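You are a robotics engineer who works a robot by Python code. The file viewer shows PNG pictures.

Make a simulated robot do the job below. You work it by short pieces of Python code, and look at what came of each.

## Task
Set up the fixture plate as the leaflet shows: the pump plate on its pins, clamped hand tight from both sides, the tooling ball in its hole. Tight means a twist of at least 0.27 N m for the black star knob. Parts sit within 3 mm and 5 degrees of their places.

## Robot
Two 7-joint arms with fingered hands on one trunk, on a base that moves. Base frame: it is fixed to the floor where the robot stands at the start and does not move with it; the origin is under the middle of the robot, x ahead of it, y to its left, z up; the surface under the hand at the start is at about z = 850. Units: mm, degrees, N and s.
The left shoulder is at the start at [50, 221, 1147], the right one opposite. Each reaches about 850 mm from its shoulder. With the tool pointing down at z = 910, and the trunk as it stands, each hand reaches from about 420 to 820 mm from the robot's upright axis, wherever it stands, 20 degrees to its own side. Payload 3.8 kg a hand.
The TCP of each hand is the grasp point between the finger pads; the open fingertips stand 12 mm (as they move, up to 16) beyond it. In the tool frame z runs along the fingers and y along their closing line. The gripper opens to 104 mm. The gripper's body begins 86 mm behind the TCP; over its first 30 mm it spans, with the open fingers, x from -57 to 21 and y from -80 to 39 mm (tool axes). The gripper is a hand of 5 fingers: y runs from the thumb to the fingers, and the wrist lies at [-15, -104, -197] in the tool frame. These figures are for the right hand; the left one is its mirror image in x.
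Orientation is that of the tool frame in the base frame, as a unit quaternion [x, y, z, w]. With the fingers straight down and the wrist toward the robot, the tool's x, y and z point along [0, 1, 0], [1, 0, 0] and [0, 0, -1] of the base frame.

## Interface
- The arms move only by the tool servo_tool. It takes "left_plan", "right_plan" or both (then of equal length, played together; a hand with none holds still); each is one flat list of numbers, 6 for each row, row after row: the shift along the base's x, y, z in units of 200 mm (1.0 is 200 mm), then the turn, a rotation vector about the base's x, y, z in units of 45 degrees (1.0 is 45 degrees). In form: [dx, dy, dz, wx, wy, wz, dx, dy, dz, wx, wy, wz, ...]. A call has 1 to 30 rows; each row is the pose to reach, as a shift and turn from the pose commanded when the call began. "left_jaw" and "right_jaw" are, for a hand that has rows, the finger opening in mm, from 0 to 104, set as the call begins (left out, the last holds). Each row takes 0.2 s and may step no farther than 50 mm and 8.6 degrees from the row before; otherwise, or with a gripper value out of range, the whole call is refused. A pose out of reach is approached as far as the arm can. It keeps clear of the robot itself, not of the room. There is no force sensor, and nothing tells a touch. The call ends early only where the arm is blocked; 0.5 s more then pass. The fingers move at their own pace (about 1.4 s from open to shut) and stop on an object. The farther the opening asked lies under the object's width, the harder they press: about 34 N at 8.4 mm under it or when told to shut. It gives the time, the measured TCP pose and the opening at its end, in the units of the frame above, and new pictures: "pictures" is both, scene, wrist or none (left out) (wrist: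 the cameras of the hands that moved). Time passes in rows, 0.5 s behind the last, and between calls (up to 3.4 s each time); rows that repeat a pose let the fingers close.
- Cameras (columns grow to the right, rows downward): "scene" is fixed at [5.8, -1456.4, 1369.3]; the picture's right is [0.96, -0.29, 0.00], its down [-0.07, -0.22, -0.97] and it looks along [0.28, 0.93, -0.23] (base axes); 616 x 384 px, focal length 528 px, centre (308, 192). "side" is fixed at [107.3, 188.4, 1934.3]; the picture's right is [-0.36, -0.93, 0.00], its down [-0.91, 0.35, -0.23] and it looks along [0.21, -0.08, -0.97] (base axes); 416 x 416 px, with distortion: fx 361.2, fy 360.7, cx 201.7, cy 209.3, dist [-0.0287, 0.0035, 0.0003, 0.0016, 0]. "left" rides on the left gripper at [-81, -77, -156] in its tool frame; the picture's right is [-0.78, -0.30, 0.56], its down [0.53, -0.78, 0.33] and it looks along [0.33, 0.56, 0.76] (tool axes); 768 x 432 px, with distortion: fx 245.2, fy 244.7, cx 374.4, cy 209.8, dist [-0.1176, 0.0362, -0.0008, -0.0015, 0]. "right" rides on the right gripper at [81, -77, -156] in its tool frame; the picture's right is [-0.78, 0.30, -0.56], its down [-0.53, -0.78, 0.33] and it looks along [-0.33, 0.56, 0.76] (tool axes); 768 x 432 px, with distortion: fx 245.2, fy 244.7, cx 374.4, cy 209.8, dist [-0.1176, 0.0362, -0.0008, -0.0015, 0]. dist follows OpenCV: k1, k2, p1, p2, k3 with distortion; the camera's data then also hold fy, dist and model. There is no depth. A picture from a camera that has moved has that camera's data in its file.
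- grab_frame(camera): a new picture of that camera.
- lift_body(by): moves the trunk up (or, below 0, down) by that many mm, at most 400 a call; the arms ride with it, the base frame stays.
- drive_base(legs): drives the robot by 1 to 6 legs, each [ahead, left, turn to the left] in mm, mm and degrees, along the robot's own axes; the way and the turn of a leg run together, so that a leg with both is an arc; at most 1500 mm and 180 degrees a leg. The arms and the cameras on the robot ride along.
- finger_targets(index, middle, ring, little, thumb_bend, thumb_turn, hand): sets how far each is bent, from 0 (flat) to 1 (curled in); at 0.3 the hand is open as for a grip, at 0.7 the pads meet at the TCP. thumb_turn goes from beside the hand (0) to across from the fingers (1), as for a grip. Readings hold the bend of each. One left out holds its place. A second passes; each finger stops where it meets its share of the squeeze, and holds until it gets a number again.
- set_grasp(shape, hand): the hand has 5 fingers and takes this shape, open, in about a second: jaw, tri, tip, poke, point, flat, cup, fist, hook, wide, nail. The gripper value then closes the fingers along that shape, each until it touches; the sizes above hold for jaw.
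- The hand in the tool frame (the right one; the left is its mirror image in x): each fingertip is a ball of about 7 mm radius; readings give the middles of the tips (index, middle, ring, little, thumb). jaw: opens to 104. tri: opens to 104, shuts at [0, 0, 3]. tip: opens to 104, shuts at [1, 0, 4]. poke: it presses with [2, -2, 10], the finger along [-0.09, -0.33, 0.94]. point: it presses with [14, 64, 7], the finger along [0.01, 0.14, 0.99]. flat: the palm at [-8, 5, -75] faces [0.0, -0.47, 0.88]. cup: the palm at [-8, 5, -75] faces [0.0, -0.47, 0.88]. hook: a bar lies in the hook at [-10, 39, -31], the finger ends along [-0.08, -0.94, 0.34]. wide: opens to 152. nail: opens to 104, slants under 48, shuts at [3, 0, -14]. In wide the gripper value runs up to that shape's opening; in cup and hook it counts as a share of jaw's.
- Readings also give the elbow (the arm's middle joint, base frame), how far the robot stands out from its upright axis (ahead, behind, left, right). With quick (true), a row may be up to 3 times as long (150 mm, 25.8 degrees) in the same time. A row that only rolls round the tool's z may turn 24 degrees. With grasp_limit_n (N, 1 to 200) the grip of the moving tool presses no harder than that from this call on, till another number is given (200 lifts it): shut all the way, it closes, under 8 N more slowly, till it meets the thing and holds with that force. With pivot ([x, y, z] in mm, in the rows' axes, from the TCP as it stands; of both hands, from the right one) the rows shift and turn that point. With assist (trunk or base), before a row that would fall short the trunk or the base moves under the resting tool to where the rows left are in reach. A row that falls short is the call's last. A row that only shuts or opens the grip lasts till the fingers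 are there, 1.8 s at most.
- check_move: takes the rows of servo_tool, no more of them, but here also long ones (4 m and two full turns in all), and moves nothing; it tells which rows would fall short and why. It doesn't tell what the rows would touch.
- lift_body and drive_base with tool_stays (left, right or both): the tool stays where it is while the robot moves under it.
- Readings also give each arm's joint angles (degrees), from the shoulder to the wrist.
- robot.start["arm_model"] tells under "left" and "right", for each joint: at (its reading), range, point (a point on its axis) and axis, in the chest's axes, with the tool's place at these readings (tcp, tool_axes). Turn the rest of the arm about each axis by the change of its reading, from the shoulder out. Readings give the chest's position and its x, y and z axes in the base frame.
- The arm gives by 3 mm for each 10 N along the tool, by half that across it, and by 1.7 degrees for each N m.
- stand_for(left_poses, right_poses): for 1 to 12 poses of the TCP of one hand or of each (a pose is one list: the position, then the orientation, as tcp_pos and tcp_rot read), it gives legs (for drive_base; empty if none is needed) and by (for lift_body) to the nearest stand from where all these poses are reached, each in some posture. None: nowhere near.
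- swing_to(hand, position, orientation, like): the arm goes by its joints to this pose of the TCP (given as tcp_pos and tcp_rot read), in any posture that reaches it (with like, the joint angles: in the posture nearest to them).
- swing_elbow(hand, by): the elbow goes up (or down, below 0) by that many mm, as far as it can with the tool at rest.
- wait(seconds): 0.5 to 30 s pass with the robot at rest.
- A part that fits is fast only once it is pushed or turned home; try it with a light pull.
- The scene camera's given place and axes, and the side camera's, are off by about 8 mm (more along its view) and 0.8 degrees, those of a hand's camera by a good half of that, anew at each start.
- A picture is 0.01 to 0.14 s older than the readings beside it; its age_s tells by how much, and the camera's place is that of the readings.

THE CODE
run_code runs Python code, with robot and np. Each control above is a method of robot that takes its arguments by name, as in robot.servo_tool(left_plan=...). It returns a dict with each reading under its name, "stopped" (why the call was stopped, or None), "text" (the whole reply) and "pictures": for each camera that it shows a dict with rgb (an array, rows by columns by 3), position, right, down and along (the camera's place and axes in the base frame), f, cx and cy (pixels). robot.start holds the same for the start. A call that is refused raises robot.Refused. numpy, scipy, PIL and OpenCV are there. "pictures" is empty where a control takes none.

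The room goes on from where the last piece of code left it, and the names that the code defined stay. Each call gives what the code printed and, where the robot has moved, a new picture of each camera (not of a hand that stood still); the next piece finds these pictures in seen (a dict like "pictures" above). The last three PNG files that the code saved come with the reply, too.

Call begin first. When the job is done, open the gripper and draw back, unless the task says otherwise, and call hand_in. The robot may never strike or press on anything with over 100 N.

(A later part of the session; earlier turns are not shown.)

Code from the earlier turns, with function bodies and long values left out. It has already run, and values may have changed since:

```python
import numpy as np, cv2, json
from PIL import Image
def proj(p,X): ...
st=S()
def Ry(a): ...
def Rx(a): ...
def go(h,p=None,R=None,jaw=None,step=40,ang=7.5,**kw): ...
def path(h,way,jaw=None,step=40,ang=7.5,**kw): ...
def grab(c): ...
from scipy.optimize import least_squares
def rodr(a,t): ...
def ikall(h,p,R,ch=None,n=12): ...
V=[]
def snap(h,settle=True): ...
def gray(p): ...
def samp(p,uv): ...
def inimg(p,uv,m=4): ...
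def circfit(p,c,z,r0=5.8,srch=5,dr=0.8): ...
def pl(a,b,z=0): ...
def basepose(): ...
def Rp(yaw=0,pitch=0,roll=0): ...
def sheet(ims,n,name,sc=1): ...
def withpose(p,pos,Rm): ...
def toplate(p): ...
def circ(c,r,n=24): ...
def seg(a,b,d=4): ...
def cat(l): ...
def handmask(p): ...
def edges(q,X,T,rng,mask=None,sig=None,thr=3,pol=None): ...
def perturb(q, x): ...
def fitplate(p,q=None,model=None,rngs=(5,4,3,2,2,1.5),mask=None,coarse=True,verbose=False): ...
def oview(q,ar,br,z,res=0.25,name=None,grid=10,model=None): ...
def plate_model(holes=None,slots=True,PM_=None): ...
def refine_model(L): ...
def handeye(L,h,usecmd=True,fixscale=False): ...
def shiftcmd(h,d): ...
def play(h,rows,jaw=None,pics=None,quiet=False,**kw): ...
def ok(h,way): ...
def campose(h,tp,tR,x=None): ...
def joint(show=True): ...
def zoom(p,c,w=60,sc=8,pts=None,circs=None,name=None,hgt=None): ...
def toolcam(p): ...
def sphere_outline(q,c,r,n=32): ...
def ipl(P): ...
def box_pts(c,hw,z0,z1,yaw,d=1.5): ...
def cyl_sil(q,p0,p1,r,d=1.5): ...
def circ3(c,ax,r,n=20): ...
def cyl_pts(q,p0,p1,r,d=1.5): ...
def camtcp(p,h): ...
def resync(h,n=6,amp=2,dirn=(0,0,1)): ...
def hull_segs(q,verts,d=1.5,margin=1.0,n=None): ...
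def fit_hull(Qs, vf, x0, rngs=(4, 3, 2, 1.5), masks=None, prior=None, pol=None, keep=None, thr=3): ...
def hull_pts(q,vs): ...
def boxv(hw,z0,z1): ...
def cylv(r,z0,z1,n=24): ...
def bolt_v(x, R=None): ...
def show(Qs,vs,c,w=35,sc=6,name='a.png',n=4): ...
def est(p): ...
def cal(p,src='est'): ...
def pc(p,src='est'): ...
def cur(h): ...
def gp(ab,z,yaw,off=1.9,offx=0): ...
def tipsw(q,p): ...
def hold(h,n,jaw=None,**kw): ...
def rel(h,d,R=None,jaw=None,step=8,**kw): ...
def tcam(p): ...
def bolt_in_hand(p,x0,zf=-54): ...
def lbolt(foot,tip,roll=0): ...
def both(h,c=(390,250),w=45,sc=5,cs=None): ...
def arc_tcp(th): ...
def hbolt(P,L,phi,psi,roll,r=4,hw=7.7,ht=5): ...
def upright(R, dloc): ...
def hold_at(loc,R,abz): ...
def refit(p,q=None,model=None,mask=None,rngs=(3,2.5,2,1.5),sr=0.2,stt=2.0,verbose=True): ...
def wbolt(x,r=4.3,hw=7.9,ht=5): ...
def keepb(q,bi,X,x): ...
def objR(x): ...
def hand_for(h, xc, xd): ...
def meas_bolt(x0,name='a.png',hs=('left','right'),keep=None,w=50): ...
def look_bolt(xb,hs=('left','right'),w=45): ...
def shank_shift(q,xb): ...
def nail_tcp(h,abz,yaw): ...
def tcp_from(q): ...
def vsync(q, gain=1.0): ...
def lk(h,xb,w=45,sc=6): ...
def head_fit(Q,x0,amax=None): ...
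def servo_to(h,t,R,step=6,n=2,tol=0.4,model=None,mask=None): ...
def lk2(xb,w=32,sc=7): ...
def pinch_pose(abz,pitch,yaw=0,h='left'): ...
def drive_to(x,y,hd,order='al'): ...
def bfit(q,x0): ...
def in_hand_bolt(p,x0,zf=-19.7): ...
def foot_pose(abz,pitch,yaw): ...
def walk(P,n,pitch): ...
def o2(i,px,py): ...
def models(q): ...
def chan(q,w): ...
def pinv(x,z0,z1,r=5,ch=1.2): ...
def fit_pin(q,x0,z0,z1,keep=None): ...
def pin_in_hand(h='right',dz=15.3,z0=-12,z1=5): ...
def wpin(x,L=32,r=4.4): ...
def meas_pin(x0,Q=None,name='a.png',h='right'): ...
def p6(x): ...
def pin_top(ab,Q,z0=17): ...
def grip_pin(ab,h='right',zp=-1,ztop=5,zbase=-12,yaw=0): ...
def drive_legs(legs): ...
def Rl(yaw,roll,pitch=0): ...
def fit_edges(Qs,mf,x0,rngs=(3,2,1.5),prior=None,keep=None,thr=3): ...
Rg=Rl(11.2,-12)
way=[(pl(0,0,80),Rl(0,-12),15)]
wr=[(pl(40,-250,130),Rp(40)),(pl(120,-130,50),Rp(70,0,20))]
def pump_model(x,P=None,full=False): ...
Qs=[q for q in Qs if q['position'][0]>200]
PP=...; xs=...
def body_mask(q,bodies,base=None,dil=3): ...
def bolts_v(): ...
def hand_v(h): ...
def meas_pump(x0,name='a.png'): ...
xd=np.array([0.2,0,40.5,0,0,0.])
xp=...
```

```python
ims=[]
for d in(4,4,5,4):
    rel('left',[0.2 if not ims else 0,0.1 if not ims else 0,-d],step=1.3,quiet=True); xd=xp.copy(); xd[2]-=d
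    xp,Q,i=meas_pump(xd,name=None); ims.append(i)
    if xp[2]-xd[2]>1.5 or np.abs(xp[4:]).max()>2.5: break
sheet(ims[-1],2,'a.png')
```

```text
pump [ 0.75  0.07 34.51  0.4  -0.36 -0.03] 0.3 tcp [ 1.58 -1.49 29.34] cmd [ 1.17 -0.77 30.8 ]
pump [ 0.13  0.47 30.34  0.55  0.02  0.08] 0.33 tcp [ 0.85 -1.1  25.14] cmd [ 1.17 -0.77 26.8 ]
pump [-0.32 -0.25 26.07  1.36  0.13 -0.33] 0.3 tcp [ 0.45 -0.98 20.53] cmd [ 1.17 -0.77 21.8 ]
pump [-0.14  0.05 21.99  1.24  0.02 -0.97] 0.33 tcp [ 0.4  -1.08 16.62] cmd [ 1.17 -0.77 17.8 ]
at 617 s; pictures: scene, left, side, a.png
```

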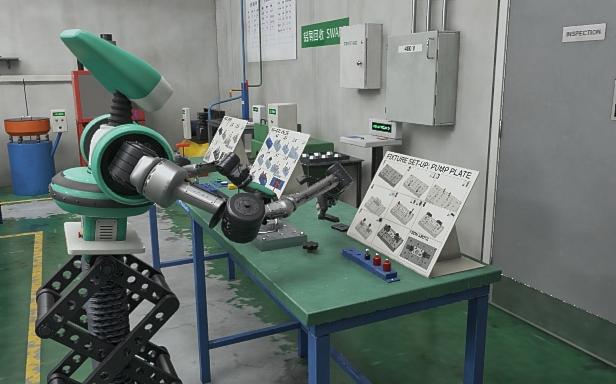

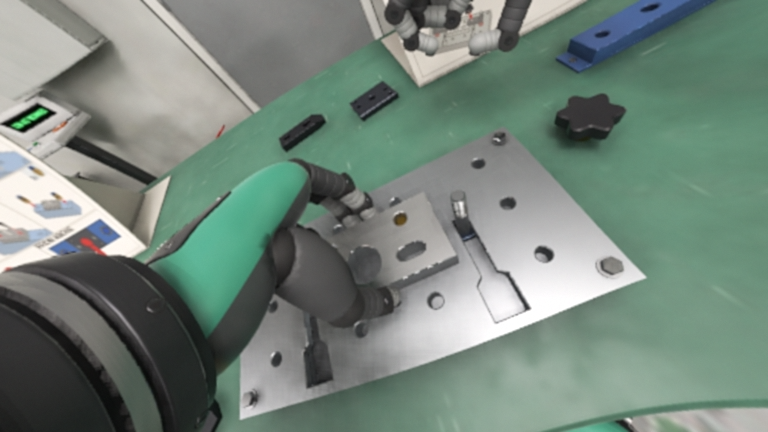

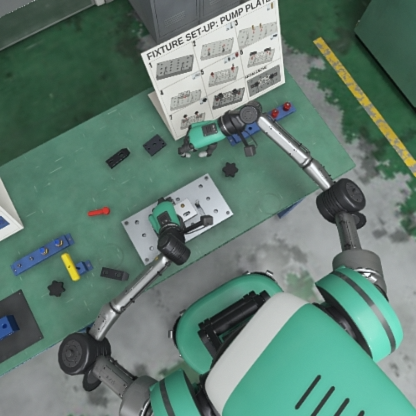

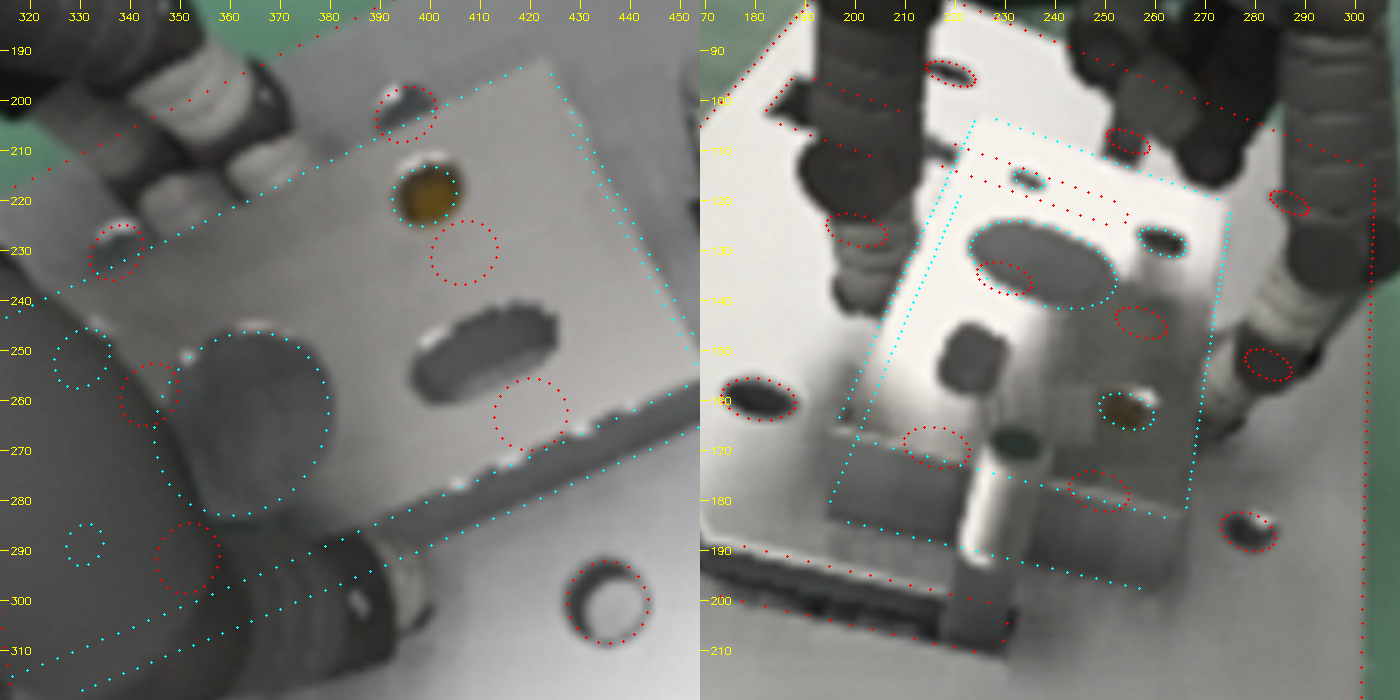

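```python
rel('left',[0,0,-2.3],step=1,quiet=True); xd=xp.copy(); xd[2]=20
xp,Q,i=meas_pump(xd,name=None)
hold('left',4,jaw=76,quiet=True)
rel('left',[0,0,20],step=5,quiet=True); rel('left',[0,0,50],step=12,quiet=True)
go('left',pl(60,90,90),Rp(0),quiet=True)
def occl(): return [np.array([0,0,20])+boxv((28,55.5),-20,0)]+bolts_v()
Q=[]
for h in('left','right'):
    p=snap(h); q=refit(p,mask=body_mask(pc(p),occl())); q['mask']=body_mask(q,bolts_v()); Q.append(q)
xp,res=fit_edges(Q,lambda x:pump_model(x),[0,0,20,0,0,0],prior=[.02,.02,.02,.05,.3,.3]); print(xp,res)
oview(Q[0],(-85,85),(-160,160),20,0.25,'a.png',10,model=pump_model(xp)[0]);
```

```text
pump [ 0.26  0.17 21.3   1.27  0.61 -0.5 ] 0.32 tcp [ 0.76 -1.34 15.75] cmd [ 1.17 -0.77 15.5 ]
left plate refit [ 0.48 -0.07 -1.89  0.18 -0.04  0.09] res 0.28 n 397
right plate refit [ 0.39 -0.02  0.24  0.   -0.1  -0.09] res 0.22 n 449
[ 0.33  0.14 21.14  1.01  0.42  0.04] 0.3840009664779225
at 625 s; pictures: scene, left, side, a.png
```

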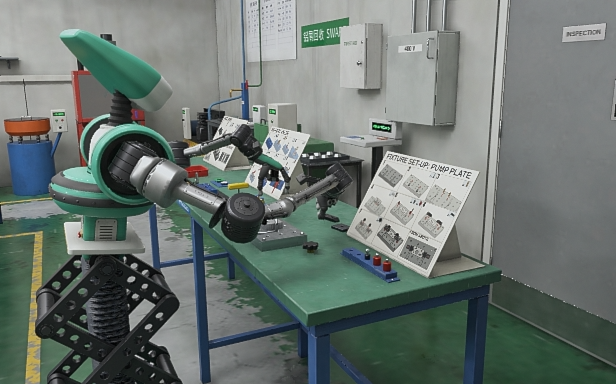

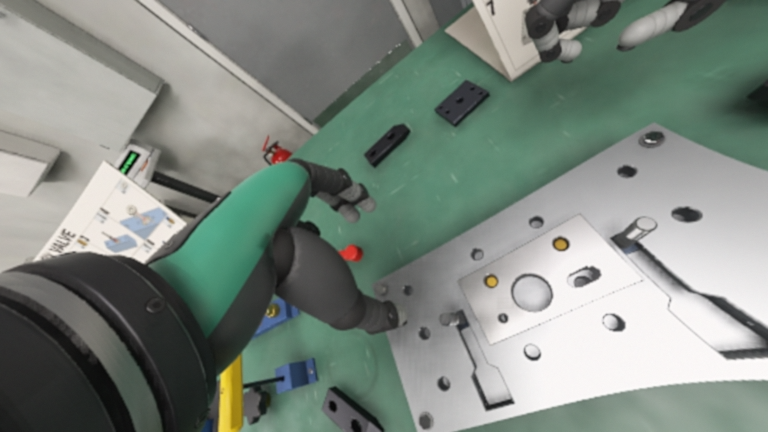

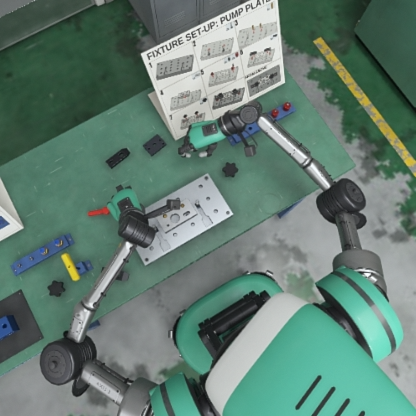

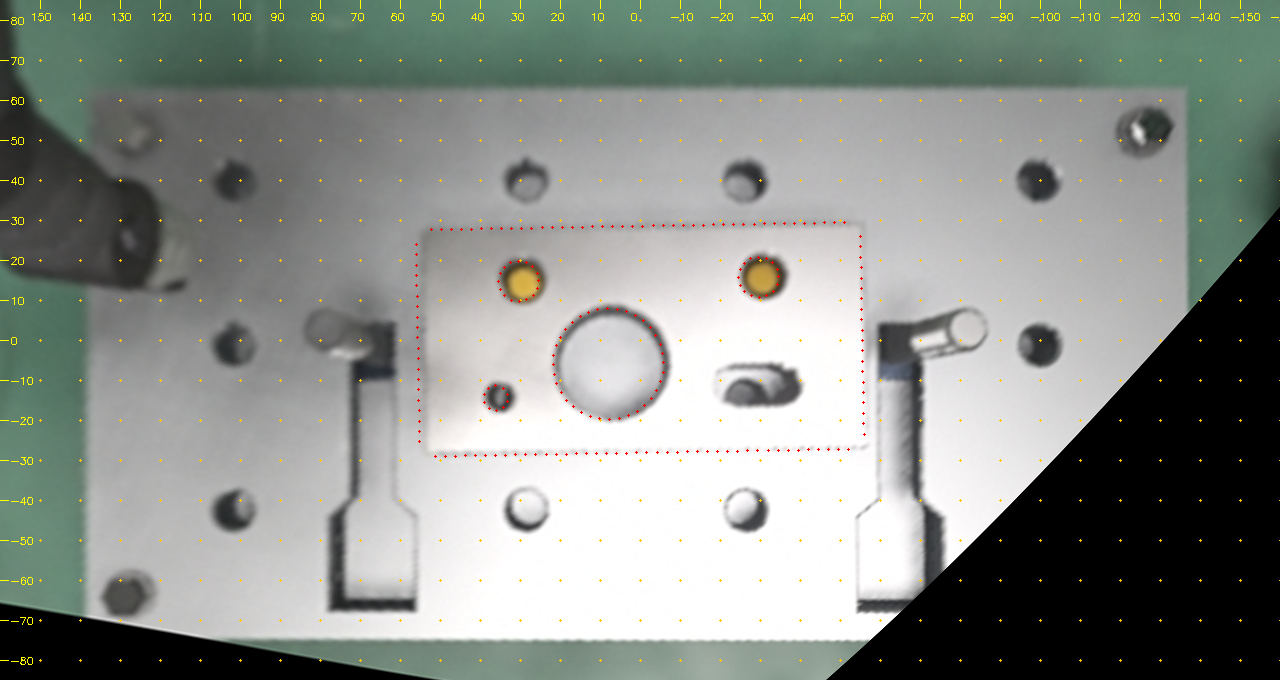

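```python
go('left',pl(100,200,120),Rp(-20),quiet=True)
path('right',[(pl(80,-200,110),Rp(40)),(pl(100,-380,80),Rp(20))],quiet=True)
st.last=robot.set_grasp(shape='tri',hand='right'); hold('right',2,jaw=40,quiet=True,grasp_limit_n=12)
RK2=[]
for abz,o in [((130,-500,50),(20,-25,0)),((110,-380,55),(80,-35,0))]:
    t=pl(*abz);R=Rp(*o)
    if not ok('right',[(t,R)]): continue
    go('right',t,R); RK2.append(snap('right'))
def side(q,c,w=22,zr=(-20,30),res=0.08):
    d=np.array([c[0],c[1],0])-q['position']; d[2]=0; d/=np.linalg.norm(d); e=np.array([d[1],-d[0],0])
    us=np.arange(-w,w,res); zs=np.arange(zr[1],zr[0],-res); U,Z=np.meshgrid(us,zs)
    uv=proj(q,np.array([c[0],c[1],0])+U[...,None]*e+Z[...,None]*np.array([0,0,1.])).astype(np.float32); im=cv2.remap(q['rgb'],uv[...,0],uv[...,1],cv2.INTER_CUBIC)
    for u in np.arange(-20,21,5): cv2.line(im,(int((u+w)/res),0),(int((u+w)/res),8),(255,255,0)); cv2.putText(im,'%d'%u,(int((u+w)/res)-8,20),0,.4,(255,255,0))
    for z in np.arange(np.ceil(zr[0]/5)*5,zr[1],5): cv2.line(im,(0,int((zr[1]-z)/res)),(8,int((zr[1]-z)/res)),(255,255,0)); cv2.putText(im,'%d'%z,(10,int((zr[1]-z)/res)+4),0,.4,(255,255,0))
    print('elev',np.degrees(np.arctan2(q['position'][2],np.linalg.norm(q['position'][:2]-np.array(c[:2])))))
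    return im
sheet([side(pc(p),c,res=0.1) for p in RK2 for c in((133.5,-391.4),(133.7,-439.5),(133.7,-488))],3,'a.png')
```

```text
right t=633 pos [ 556.3 -296.4  930.2] err [ 2.4 -2.8 -1.6] rot err [-0.1 -0.  -0.2] open 39.5 stopped None
right t=636 pos [ 514.5 -180.3  936.4] err [ 0.4 -1.7 -0.4] rot err [-0.1  0.2 -0.2] open 39.5 stopped None
elev 39.2973251673931
elev 40.663432417462076
elev 39.855905172037986
elev 31.47986917255182
elev 32.43944215887853
elev 31.94288709232887
at 637 s; pictures: scene, right, left, side, a.png
```

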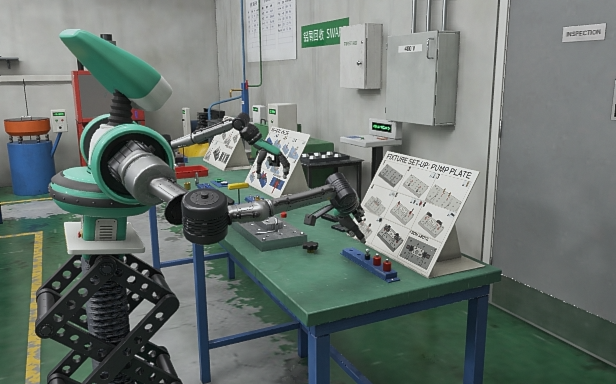

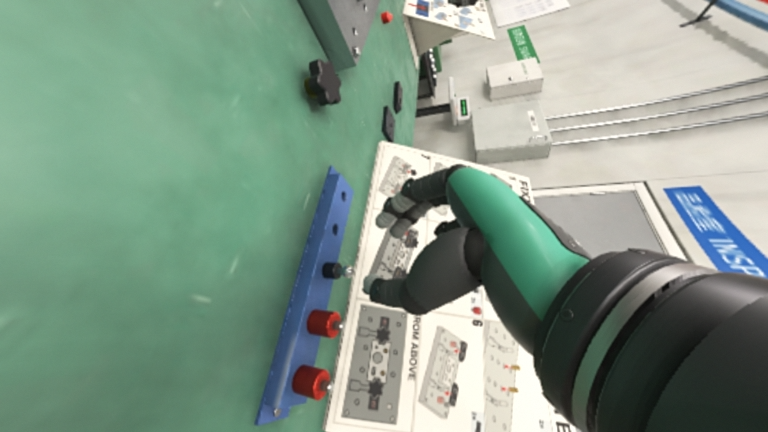

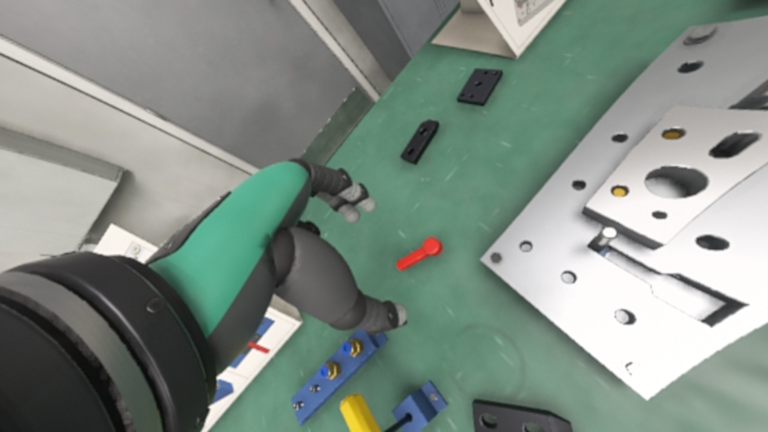

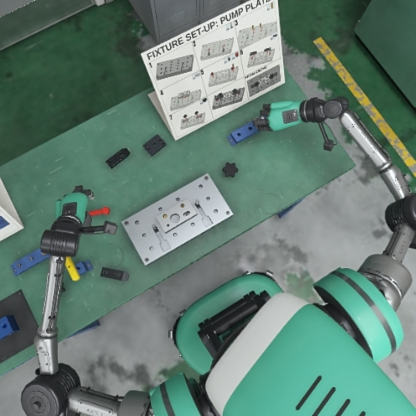

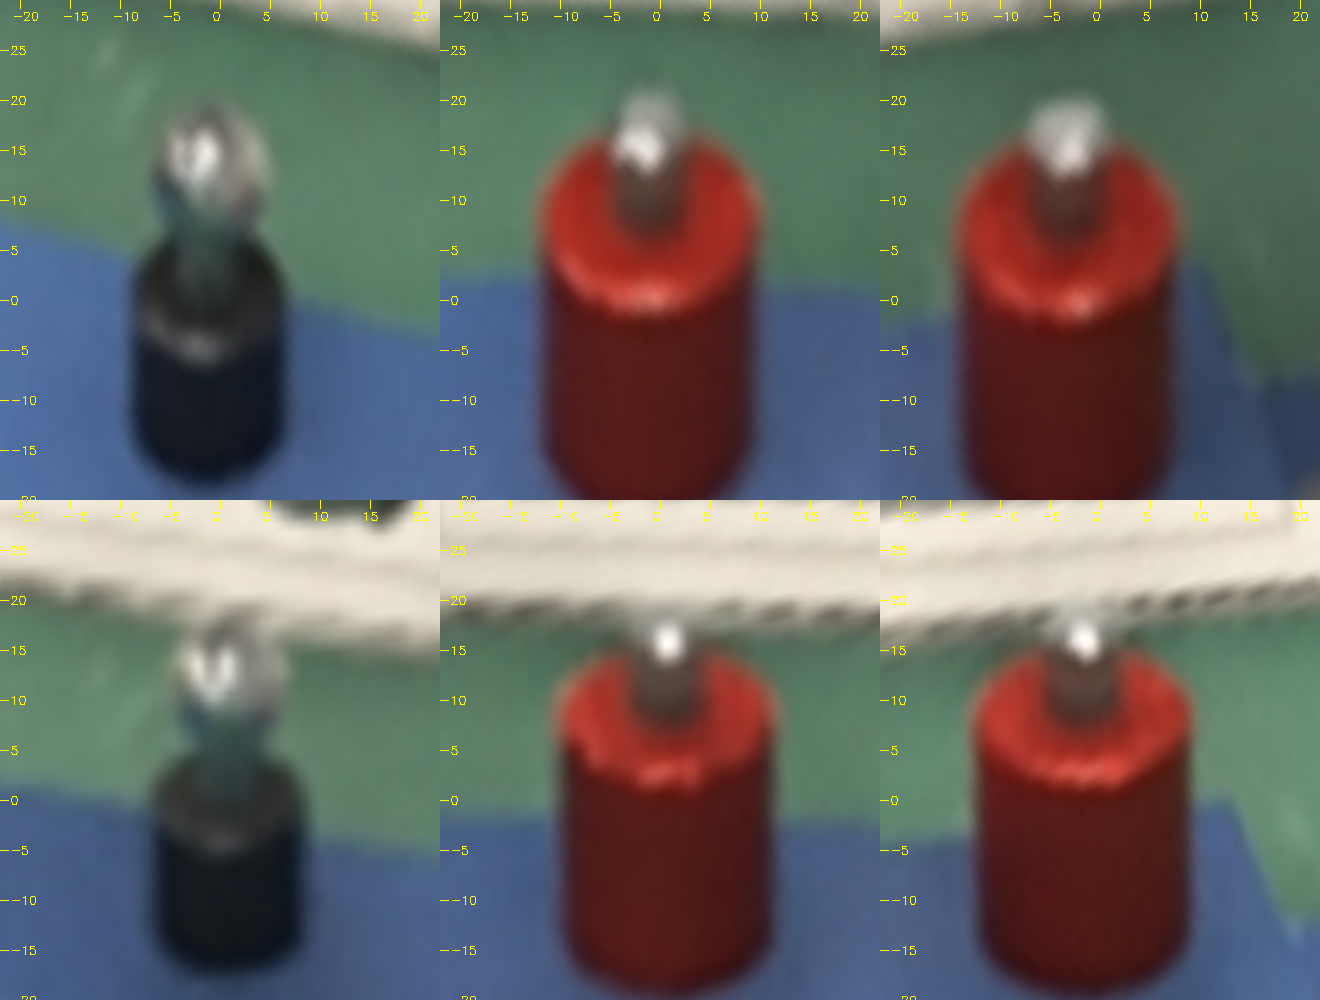

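```python
import inspect
print(cur('left'),cur('right'))
```

```text
[100. 200. 120.] [ 110. -380.   55.]
at 637 s; pictures: none, as the robot has not moved
```

```python
pr=snap('right'); pl_=snap('left',False); s_=grab('scene'); sd_=grab('side')
Image.fromarray(pr['rgb']).save('a.png'); Image.fromarray(pl_['rgb']).save('b.png'); sheet([s_['rgb']],1,'c.png',2)
```

```text
(p, c, w=60, sc=8, pts=None, circs=None, name=None, hgt=None)
at 637 s; pictures: scene, side, a.png, b.png, c.png
```

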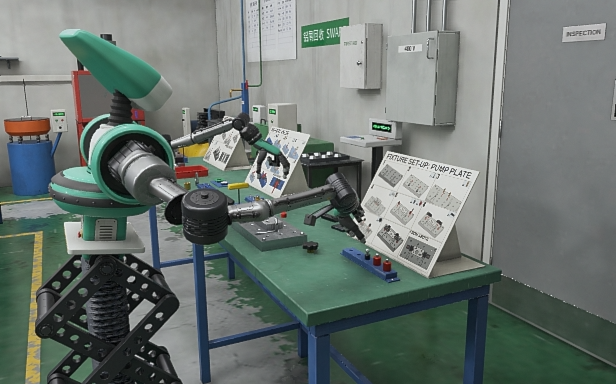

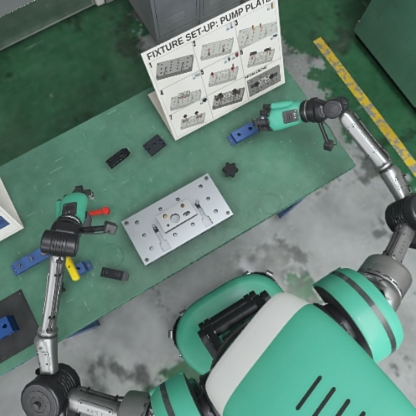

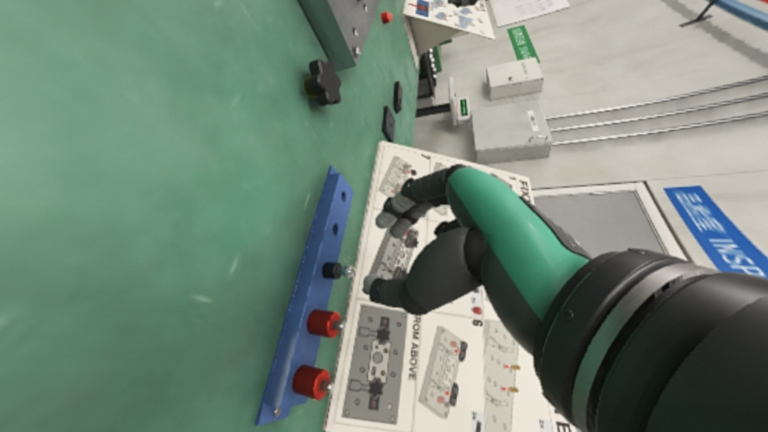

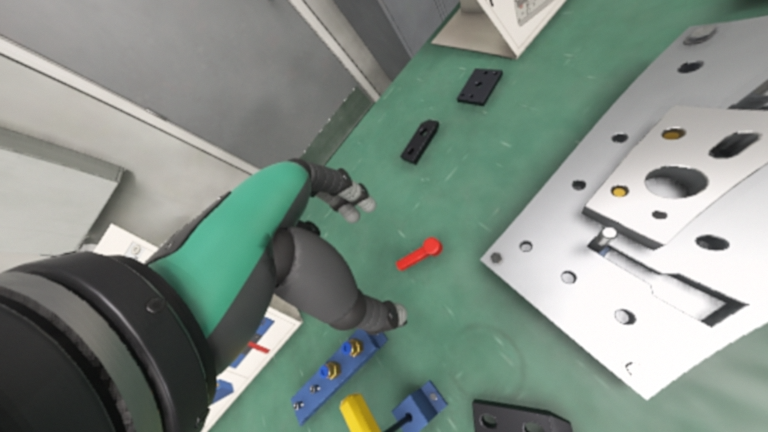

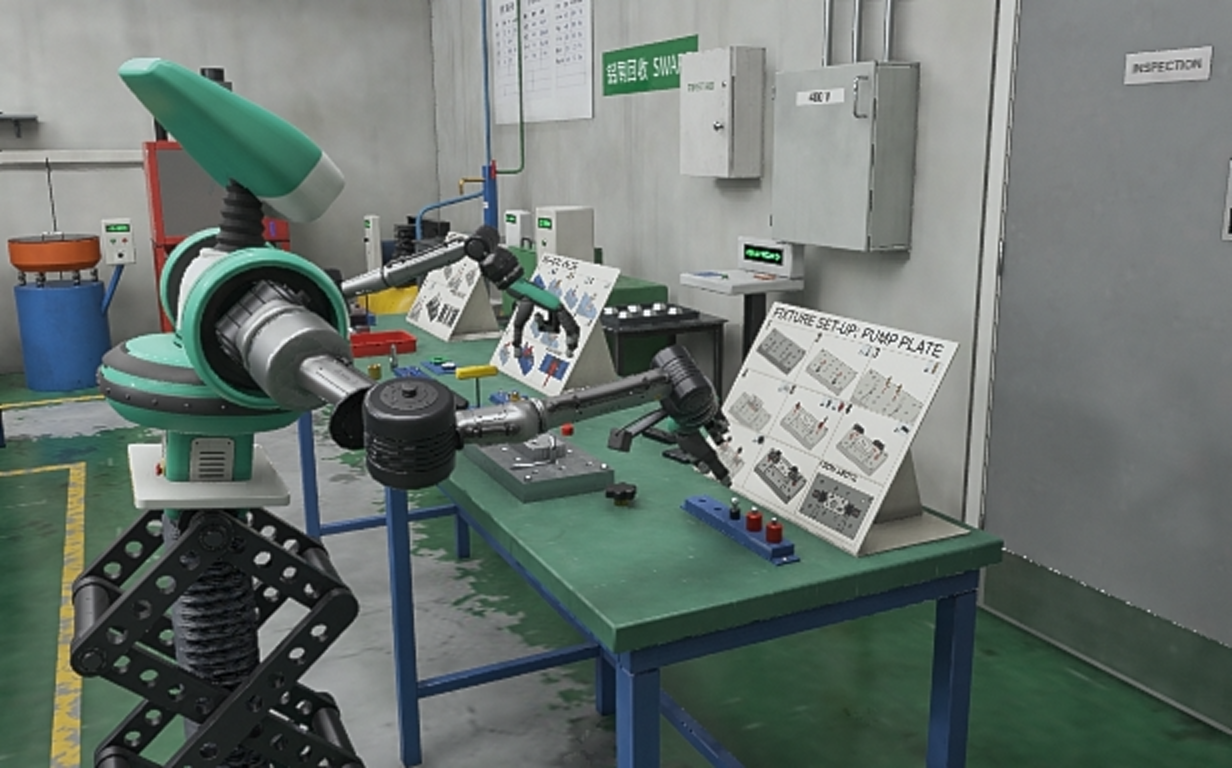

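```python
q=pc(pr)
print(q['position'])
im=zoom(pr,(380,362),65,7); Image.fromarray(np.rot90(im)).save('a.png')
im=zoom(pr,(325,335),85,6); Image.fromarray(np.rot90(im)).save('b.png')
print(st.last['right_fingertips'], st.last['right_joints'] if 'right_joints' in st.last else [k for k in st.last])
```

```text
[ -64.37 -447.84  125.77]
[[8.8, 27.3, 4.6], [-8.0, 27.1, 3.6], [-24.9, -7.2, -54.9], [-36.5, -8.4, -62.0], [0.0, -27.7, 2.6]] ['stopped', 'text', 'clock', 'left_tcp_pos', 'left_tcp_rot', 'left_opening', 'left_shape', 'left_bend', 'left_fingertips', 'left_joint angles', 'left_elbow', 'right_tcp_pos', 'right_tcp_rot', 'right_opening', 'right_shape', 'right_bend', 'right_fingertips', 'right_joint angles', 'right_elbow', 'trunk travel left (down, up)', 'robot x, y, heading', 'stands out', 'chest position', 'chest axes', 'pictures']
at 637 s; pictures: a.png, b.png
```

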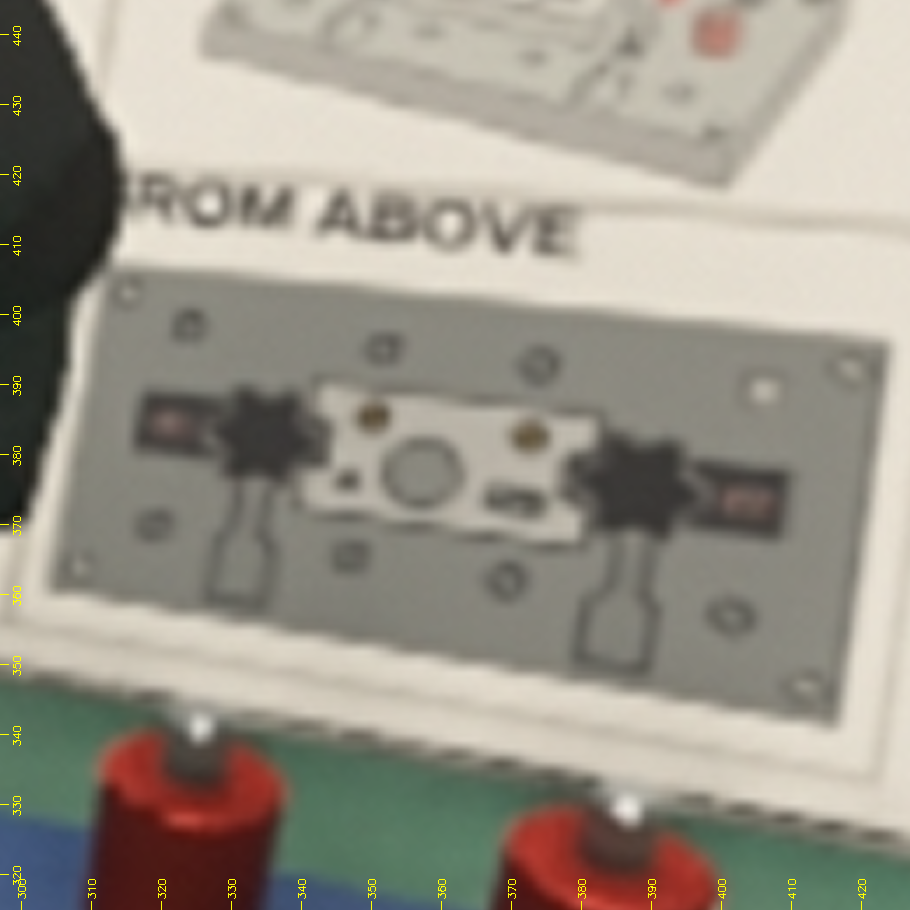

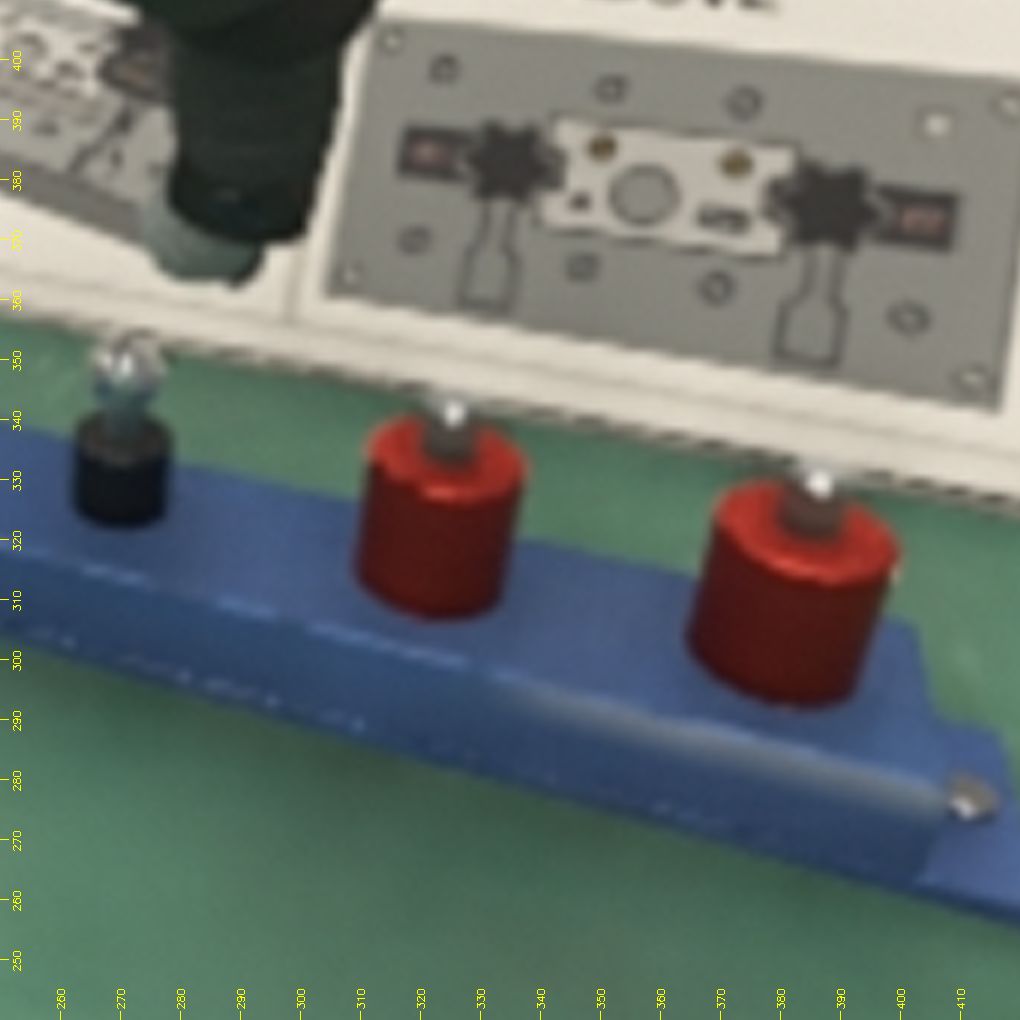

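```python
def postv(x,r=11,h=20):
    # x=[a,b,zbase,tilt_a,tilt_b]
    x=np.r_[x,0,0][:5]
    v=np.vstack([cylv(r,0,h-0.7,32),circ([0,0,h],r-0.7,32)[0]])
    return [np.array(x[:3])+(Ry(x[3])*Rx(-x[4])).apply(v)]
RED=[1,-.5,-.5]
q=pc(pr)
out=[]
for b in(-439.5,-489):
    x,res=fit_hull([chan(q,RED)],lambda x:postv([x[0],x[1],-12],x[2],x[3]),[133.7,b,11,20],pol=None,prior=[0,0,.1,.1])
    print(x,res); out.append(hull_pts(q,postv([x[0],x[1],-12],x[2],x[3])[0]))
i1=zoom(q,(325,355),55,8,out)
h='right'
way=[(pl(110,-400,75),Rp(60,-20)),(pl(132.7,-439.5,50),Rp(0))]
print(ok(h,way))
path(h,way,jaw=42)
resync(h,4,1.5)
p1=snap(h); q1=pc(p1,'cmd'); out=[]
for b in(-439.5,-489):
    x,res=fit_hull([chan(q1,RED)],lambda x:postv([x[0],x[1],-12],x[2],x[3]),[133.7,b,11,20],pol=None,prior=[0,0,.1,.1])
    print(x,res); out.append(hull_pts(q1,postv([x[0],x[1],-12],x[2],x[3])[0]))
i2=zoom(q1,proj(q1,[133,-455,0]),55,8,out)
sheet([i1,i2],2,'a.png')
```

```text
[ 133.42 -440.04   10.46   22.01] 0.1057681434175194
[ 133.93 -486.22   10.6    21.84] 0.0850525005019549
True
right t=640 pos [ 546.2 -234.4  930.8] err [-0.2 -0.9 -1. ] rot err [-0.2 -0.1 -0.3] open 41.3 stopped None
resync right [-1.   -0.77 -1.65 -0.34 -0.08 -0.18] sd [0.78 0.86 0.63 0.07 0.04 0.08]
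[ 133.27 -439.24   10.54   23.2 ] 0.14517061822775862
[ 133.62 -484.9    10.13   22.23] 0.14994644550846079
at 643 s; pictures: scene, right, side, a.png
```

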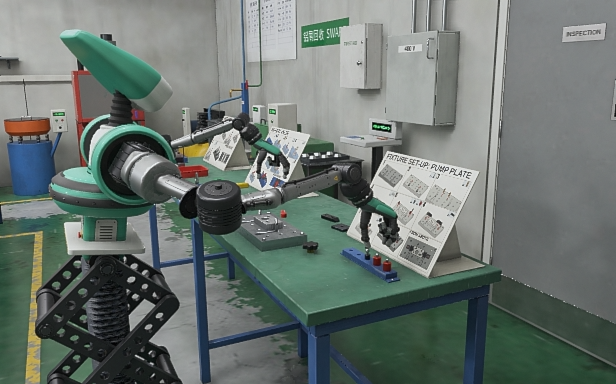

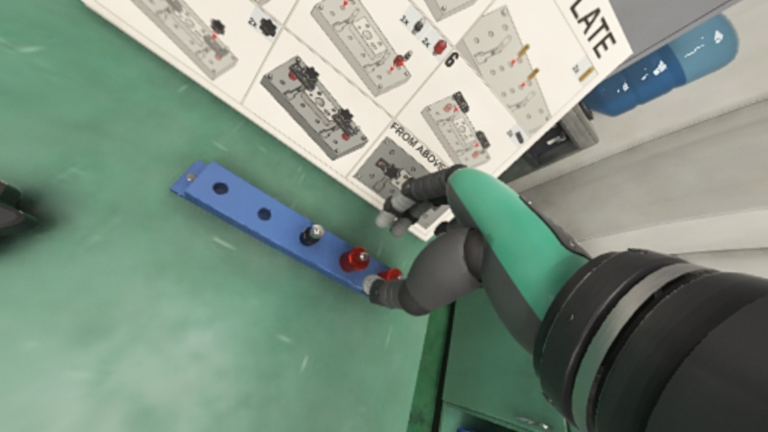

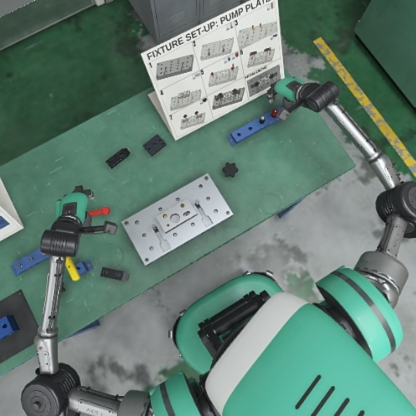

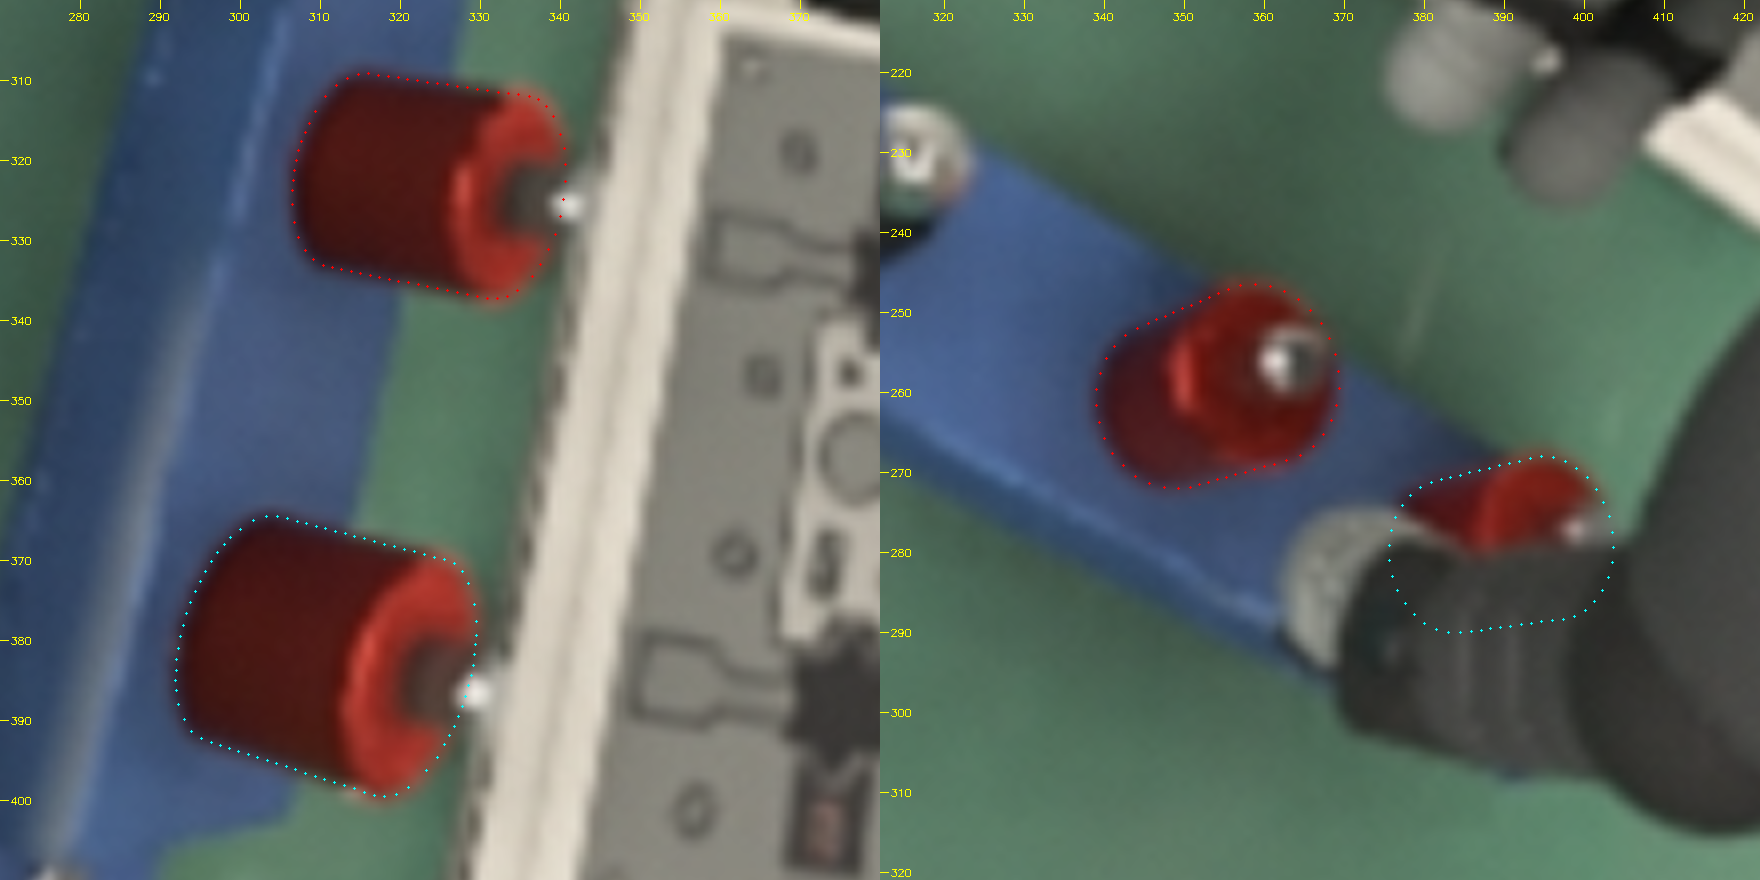

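```python
def postv(x,r=10.55,h=22):
    x=np.r_[x,0,0][:5]
    v=np.vstack([cylv(r,0,h-0.7,32),circ([0,0,h],r-0.7,32)[0]])
    return [np.array(x[:3])+(Ry(x[3])*Rx(-x[4])).apply(v)]
def post_in_hand(h,zb,x0=(1,0),free=False,sc=8):
    p=snap(h); q=tcam(p)
    if free: y,res=fit_hull([chan(q,RED)],lambda x:postv(x),np.r_[x0,zb,0,0][:5],pol=1,prior=[0,0,.3,.05,.05],thr=8)
    else:
        y,res=fit_hull([chan(q,RED)],lambda x:postv([x[0],x[1],zb]),x0,pol=1,thr=8); y=np.r_[y,zb]
    print('in hand',y,round(res,2),'tips',p['tips'][[0,1,4]].ravel(),'open',st.last[h+'_opening'])
    return y,zoom(q,(392,250),45,sc,[hull_pts(q,postv(y)[0])])
h='right'
go(h,pl(132.4,-440,25),Rp(0),step=10,quiet=True)
go(h,pl(132.4,-440,3.5),Rp(0),step=5); resync(h,6,1.5); go(h,pl(132.4,-440,3.5),Rp(0),step=5)
y,i1=post_in_hand(h,-15.5)
sheet([i1],1,'a.png')
```

```text
right t=646 pos [ 548.1 -233.9  884.2] err [ 1.9  0.1 -1.1] rot err [ 0.3  0.2 -0.2] open 41.3 stopped None
resync right [ 1.14  1.03  0.4   0.39  0.24 -0.11] sd [0.59 0.94 0.73 0.08 0.06 0.04]
right t=650 pos [ 545.4 -234.7  886.2] err [-0.8 -0.7  0.9] rot err [-0.3 -0.   0.5] open 41.3 stopped None
numpy/_core/fromnumeric.py:3860: RuntimeWarning: Mean of empty slice.
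  return _methods._mean(a, axis=axis, dtype=dtype,
numpy/_core/_methods.py:144: RuntimeWarning: invalid value encountered in scalar divide
  ret = ret.dtype.type(ret / rcount)
in hand [  1.    0.  -15.5] nan tips [  8.5  28.2   3.9  -9.2  29.    3.2   0.5 -28.5   2.7] open 41.3
at 650 s; pictures: scene, right, side, a.png
```

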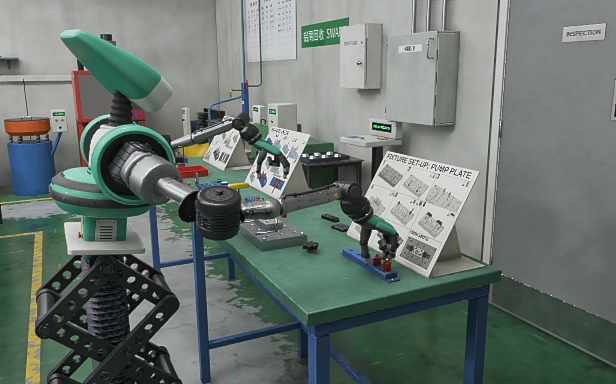

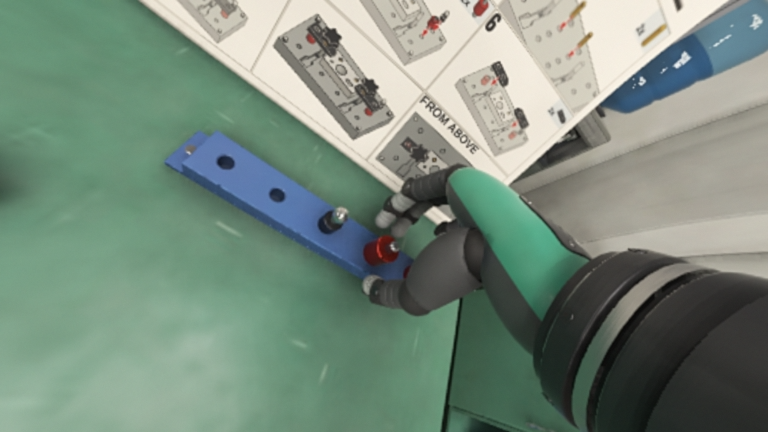

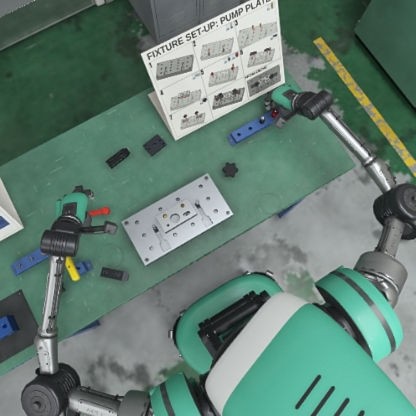

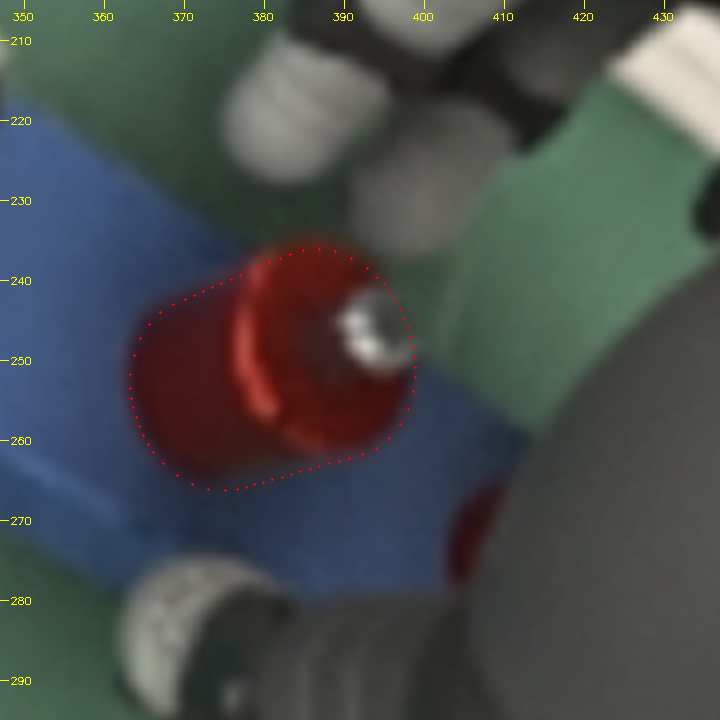

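```python
def post_in_hand(h,zb,x0=(1,0),free=False,sc=8):
    p=snap(h); q=tcam(p)
    if free: y,res=fit_hull([chan(q,RED)],lambda x:postv(x),np.r_[x0,zb,0,0][:5],pol=-1,prior=[0,0,.3,.05,.05],thr=8)
    else:
        y,res=fit_hull([chan(q,RED)],lambda x:postv([x[0],x[1],zb]),x0,pol=-1,thr=8); y=np.r_[y,zb]
    print('in hand',y,round(res,2),'tips',p['tips'][[0,1,4]].ravel(),'open',st.last[h+'_opening'])
    return y,zoom(q,(392,250),45,sc,[hull_pts(q,postv(y)[0])])
y,i1=post_in_hand(h,-15.5)
for k in range(4):
    e=y[:2]-np.array([1,0.1])
    if np.abs(e).max()<0.5: break
    rel(h,[e[0]*.8,e[1]*.8,0],quiet=True); y,i1=post_in_hand(h,-15.5)
hold(h,3,jaw=30,grasp_limit_n=10); y,i2=post_in_hand(h,-15.5)
sheet([i1,i2],2,'a.png')
```

```text
in hand [  1.4    0.62 -15.5 ] 0.15 tips [  8.5  28.2   3.9  -9.2  29.    3.2   0.5 -28.5   2.7] open 41.3
in hand [  1.37   0.55 -15.5 ] 0.14 tips [  8.5  28.2   3.9  -9.2  29.    3.2   0.5 -28.5   2.7] open 41.3
right t=653 pos [ 545.5 -234.7  886.3] err [-1.  -1.1  1. ] rot err [-0.2 -0.   0.3] open 32.2 stopped None
in hand [  1.16   0.52 -15.5 ] 0.09 tips [  9.6  22.4   4.1  -8.8  22.    4.2  -0.5 -23.3   2.3] open 32.0
at 654 s; pictures: scene, right, side, a.png
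```

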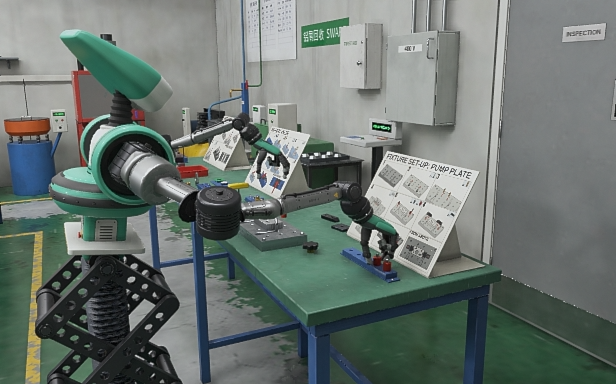

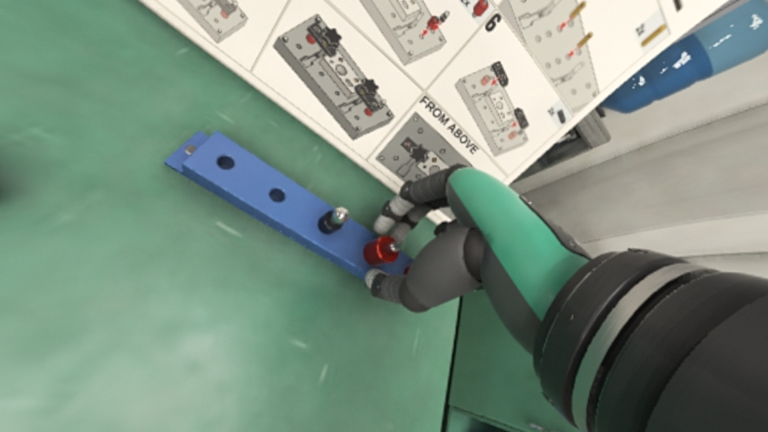

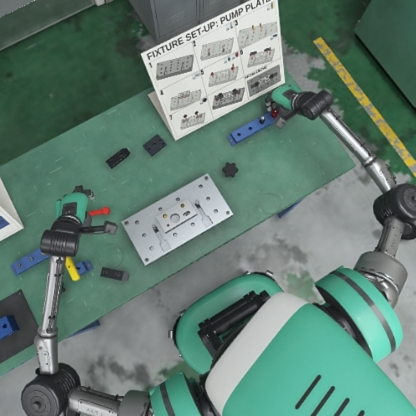

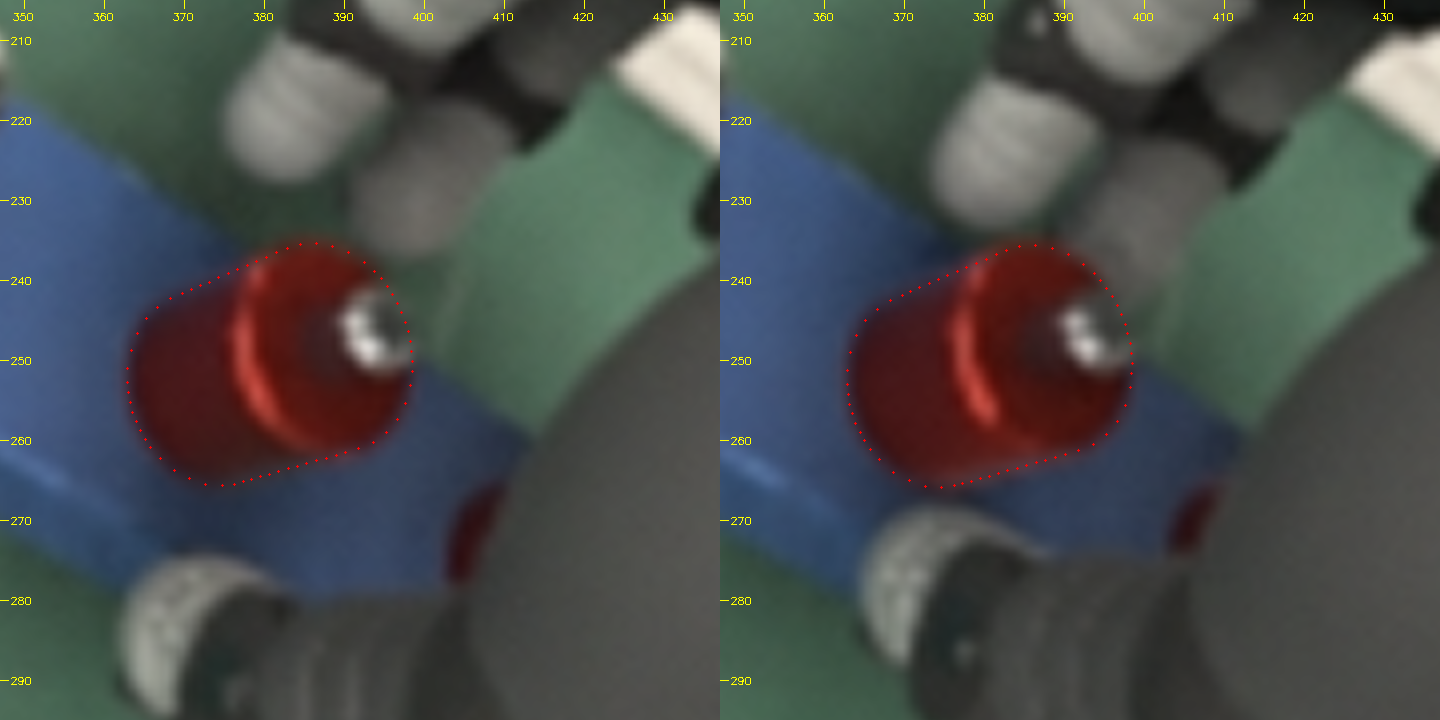

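```python
hold(h,7,jaw=0,grasp_limit_n=8); y,i1=post_in_hand(h,-15.5,free=True)
y,i2=post_in_hand(h,-15.5,free=True)
sheet([i1,i2],2,'a.png')
```

```text
right t=656 pos [ 545.7 -234.7  886.3] err [-0.8 -1.1  1. ] rot err [-0.2 -0.   0.3] open 16.4 stopped None
in hand [  0.44   0.39 -15.86   1.08  -0.51] 0.15 tips [  8.8  13.9   4.   -8.8  14.1   3.7  -0.2 -16.4   2.3] open 16.4
in hand [  0.4    0.56 -15.75   0.9   -0.73] 0.18 tips [  8.8  13.9   4.   -8.8  14.1   3.7  -0.2 -16.4   2.3] open 16.4
at 657 s; pictures: scene, right, side, a.png
```

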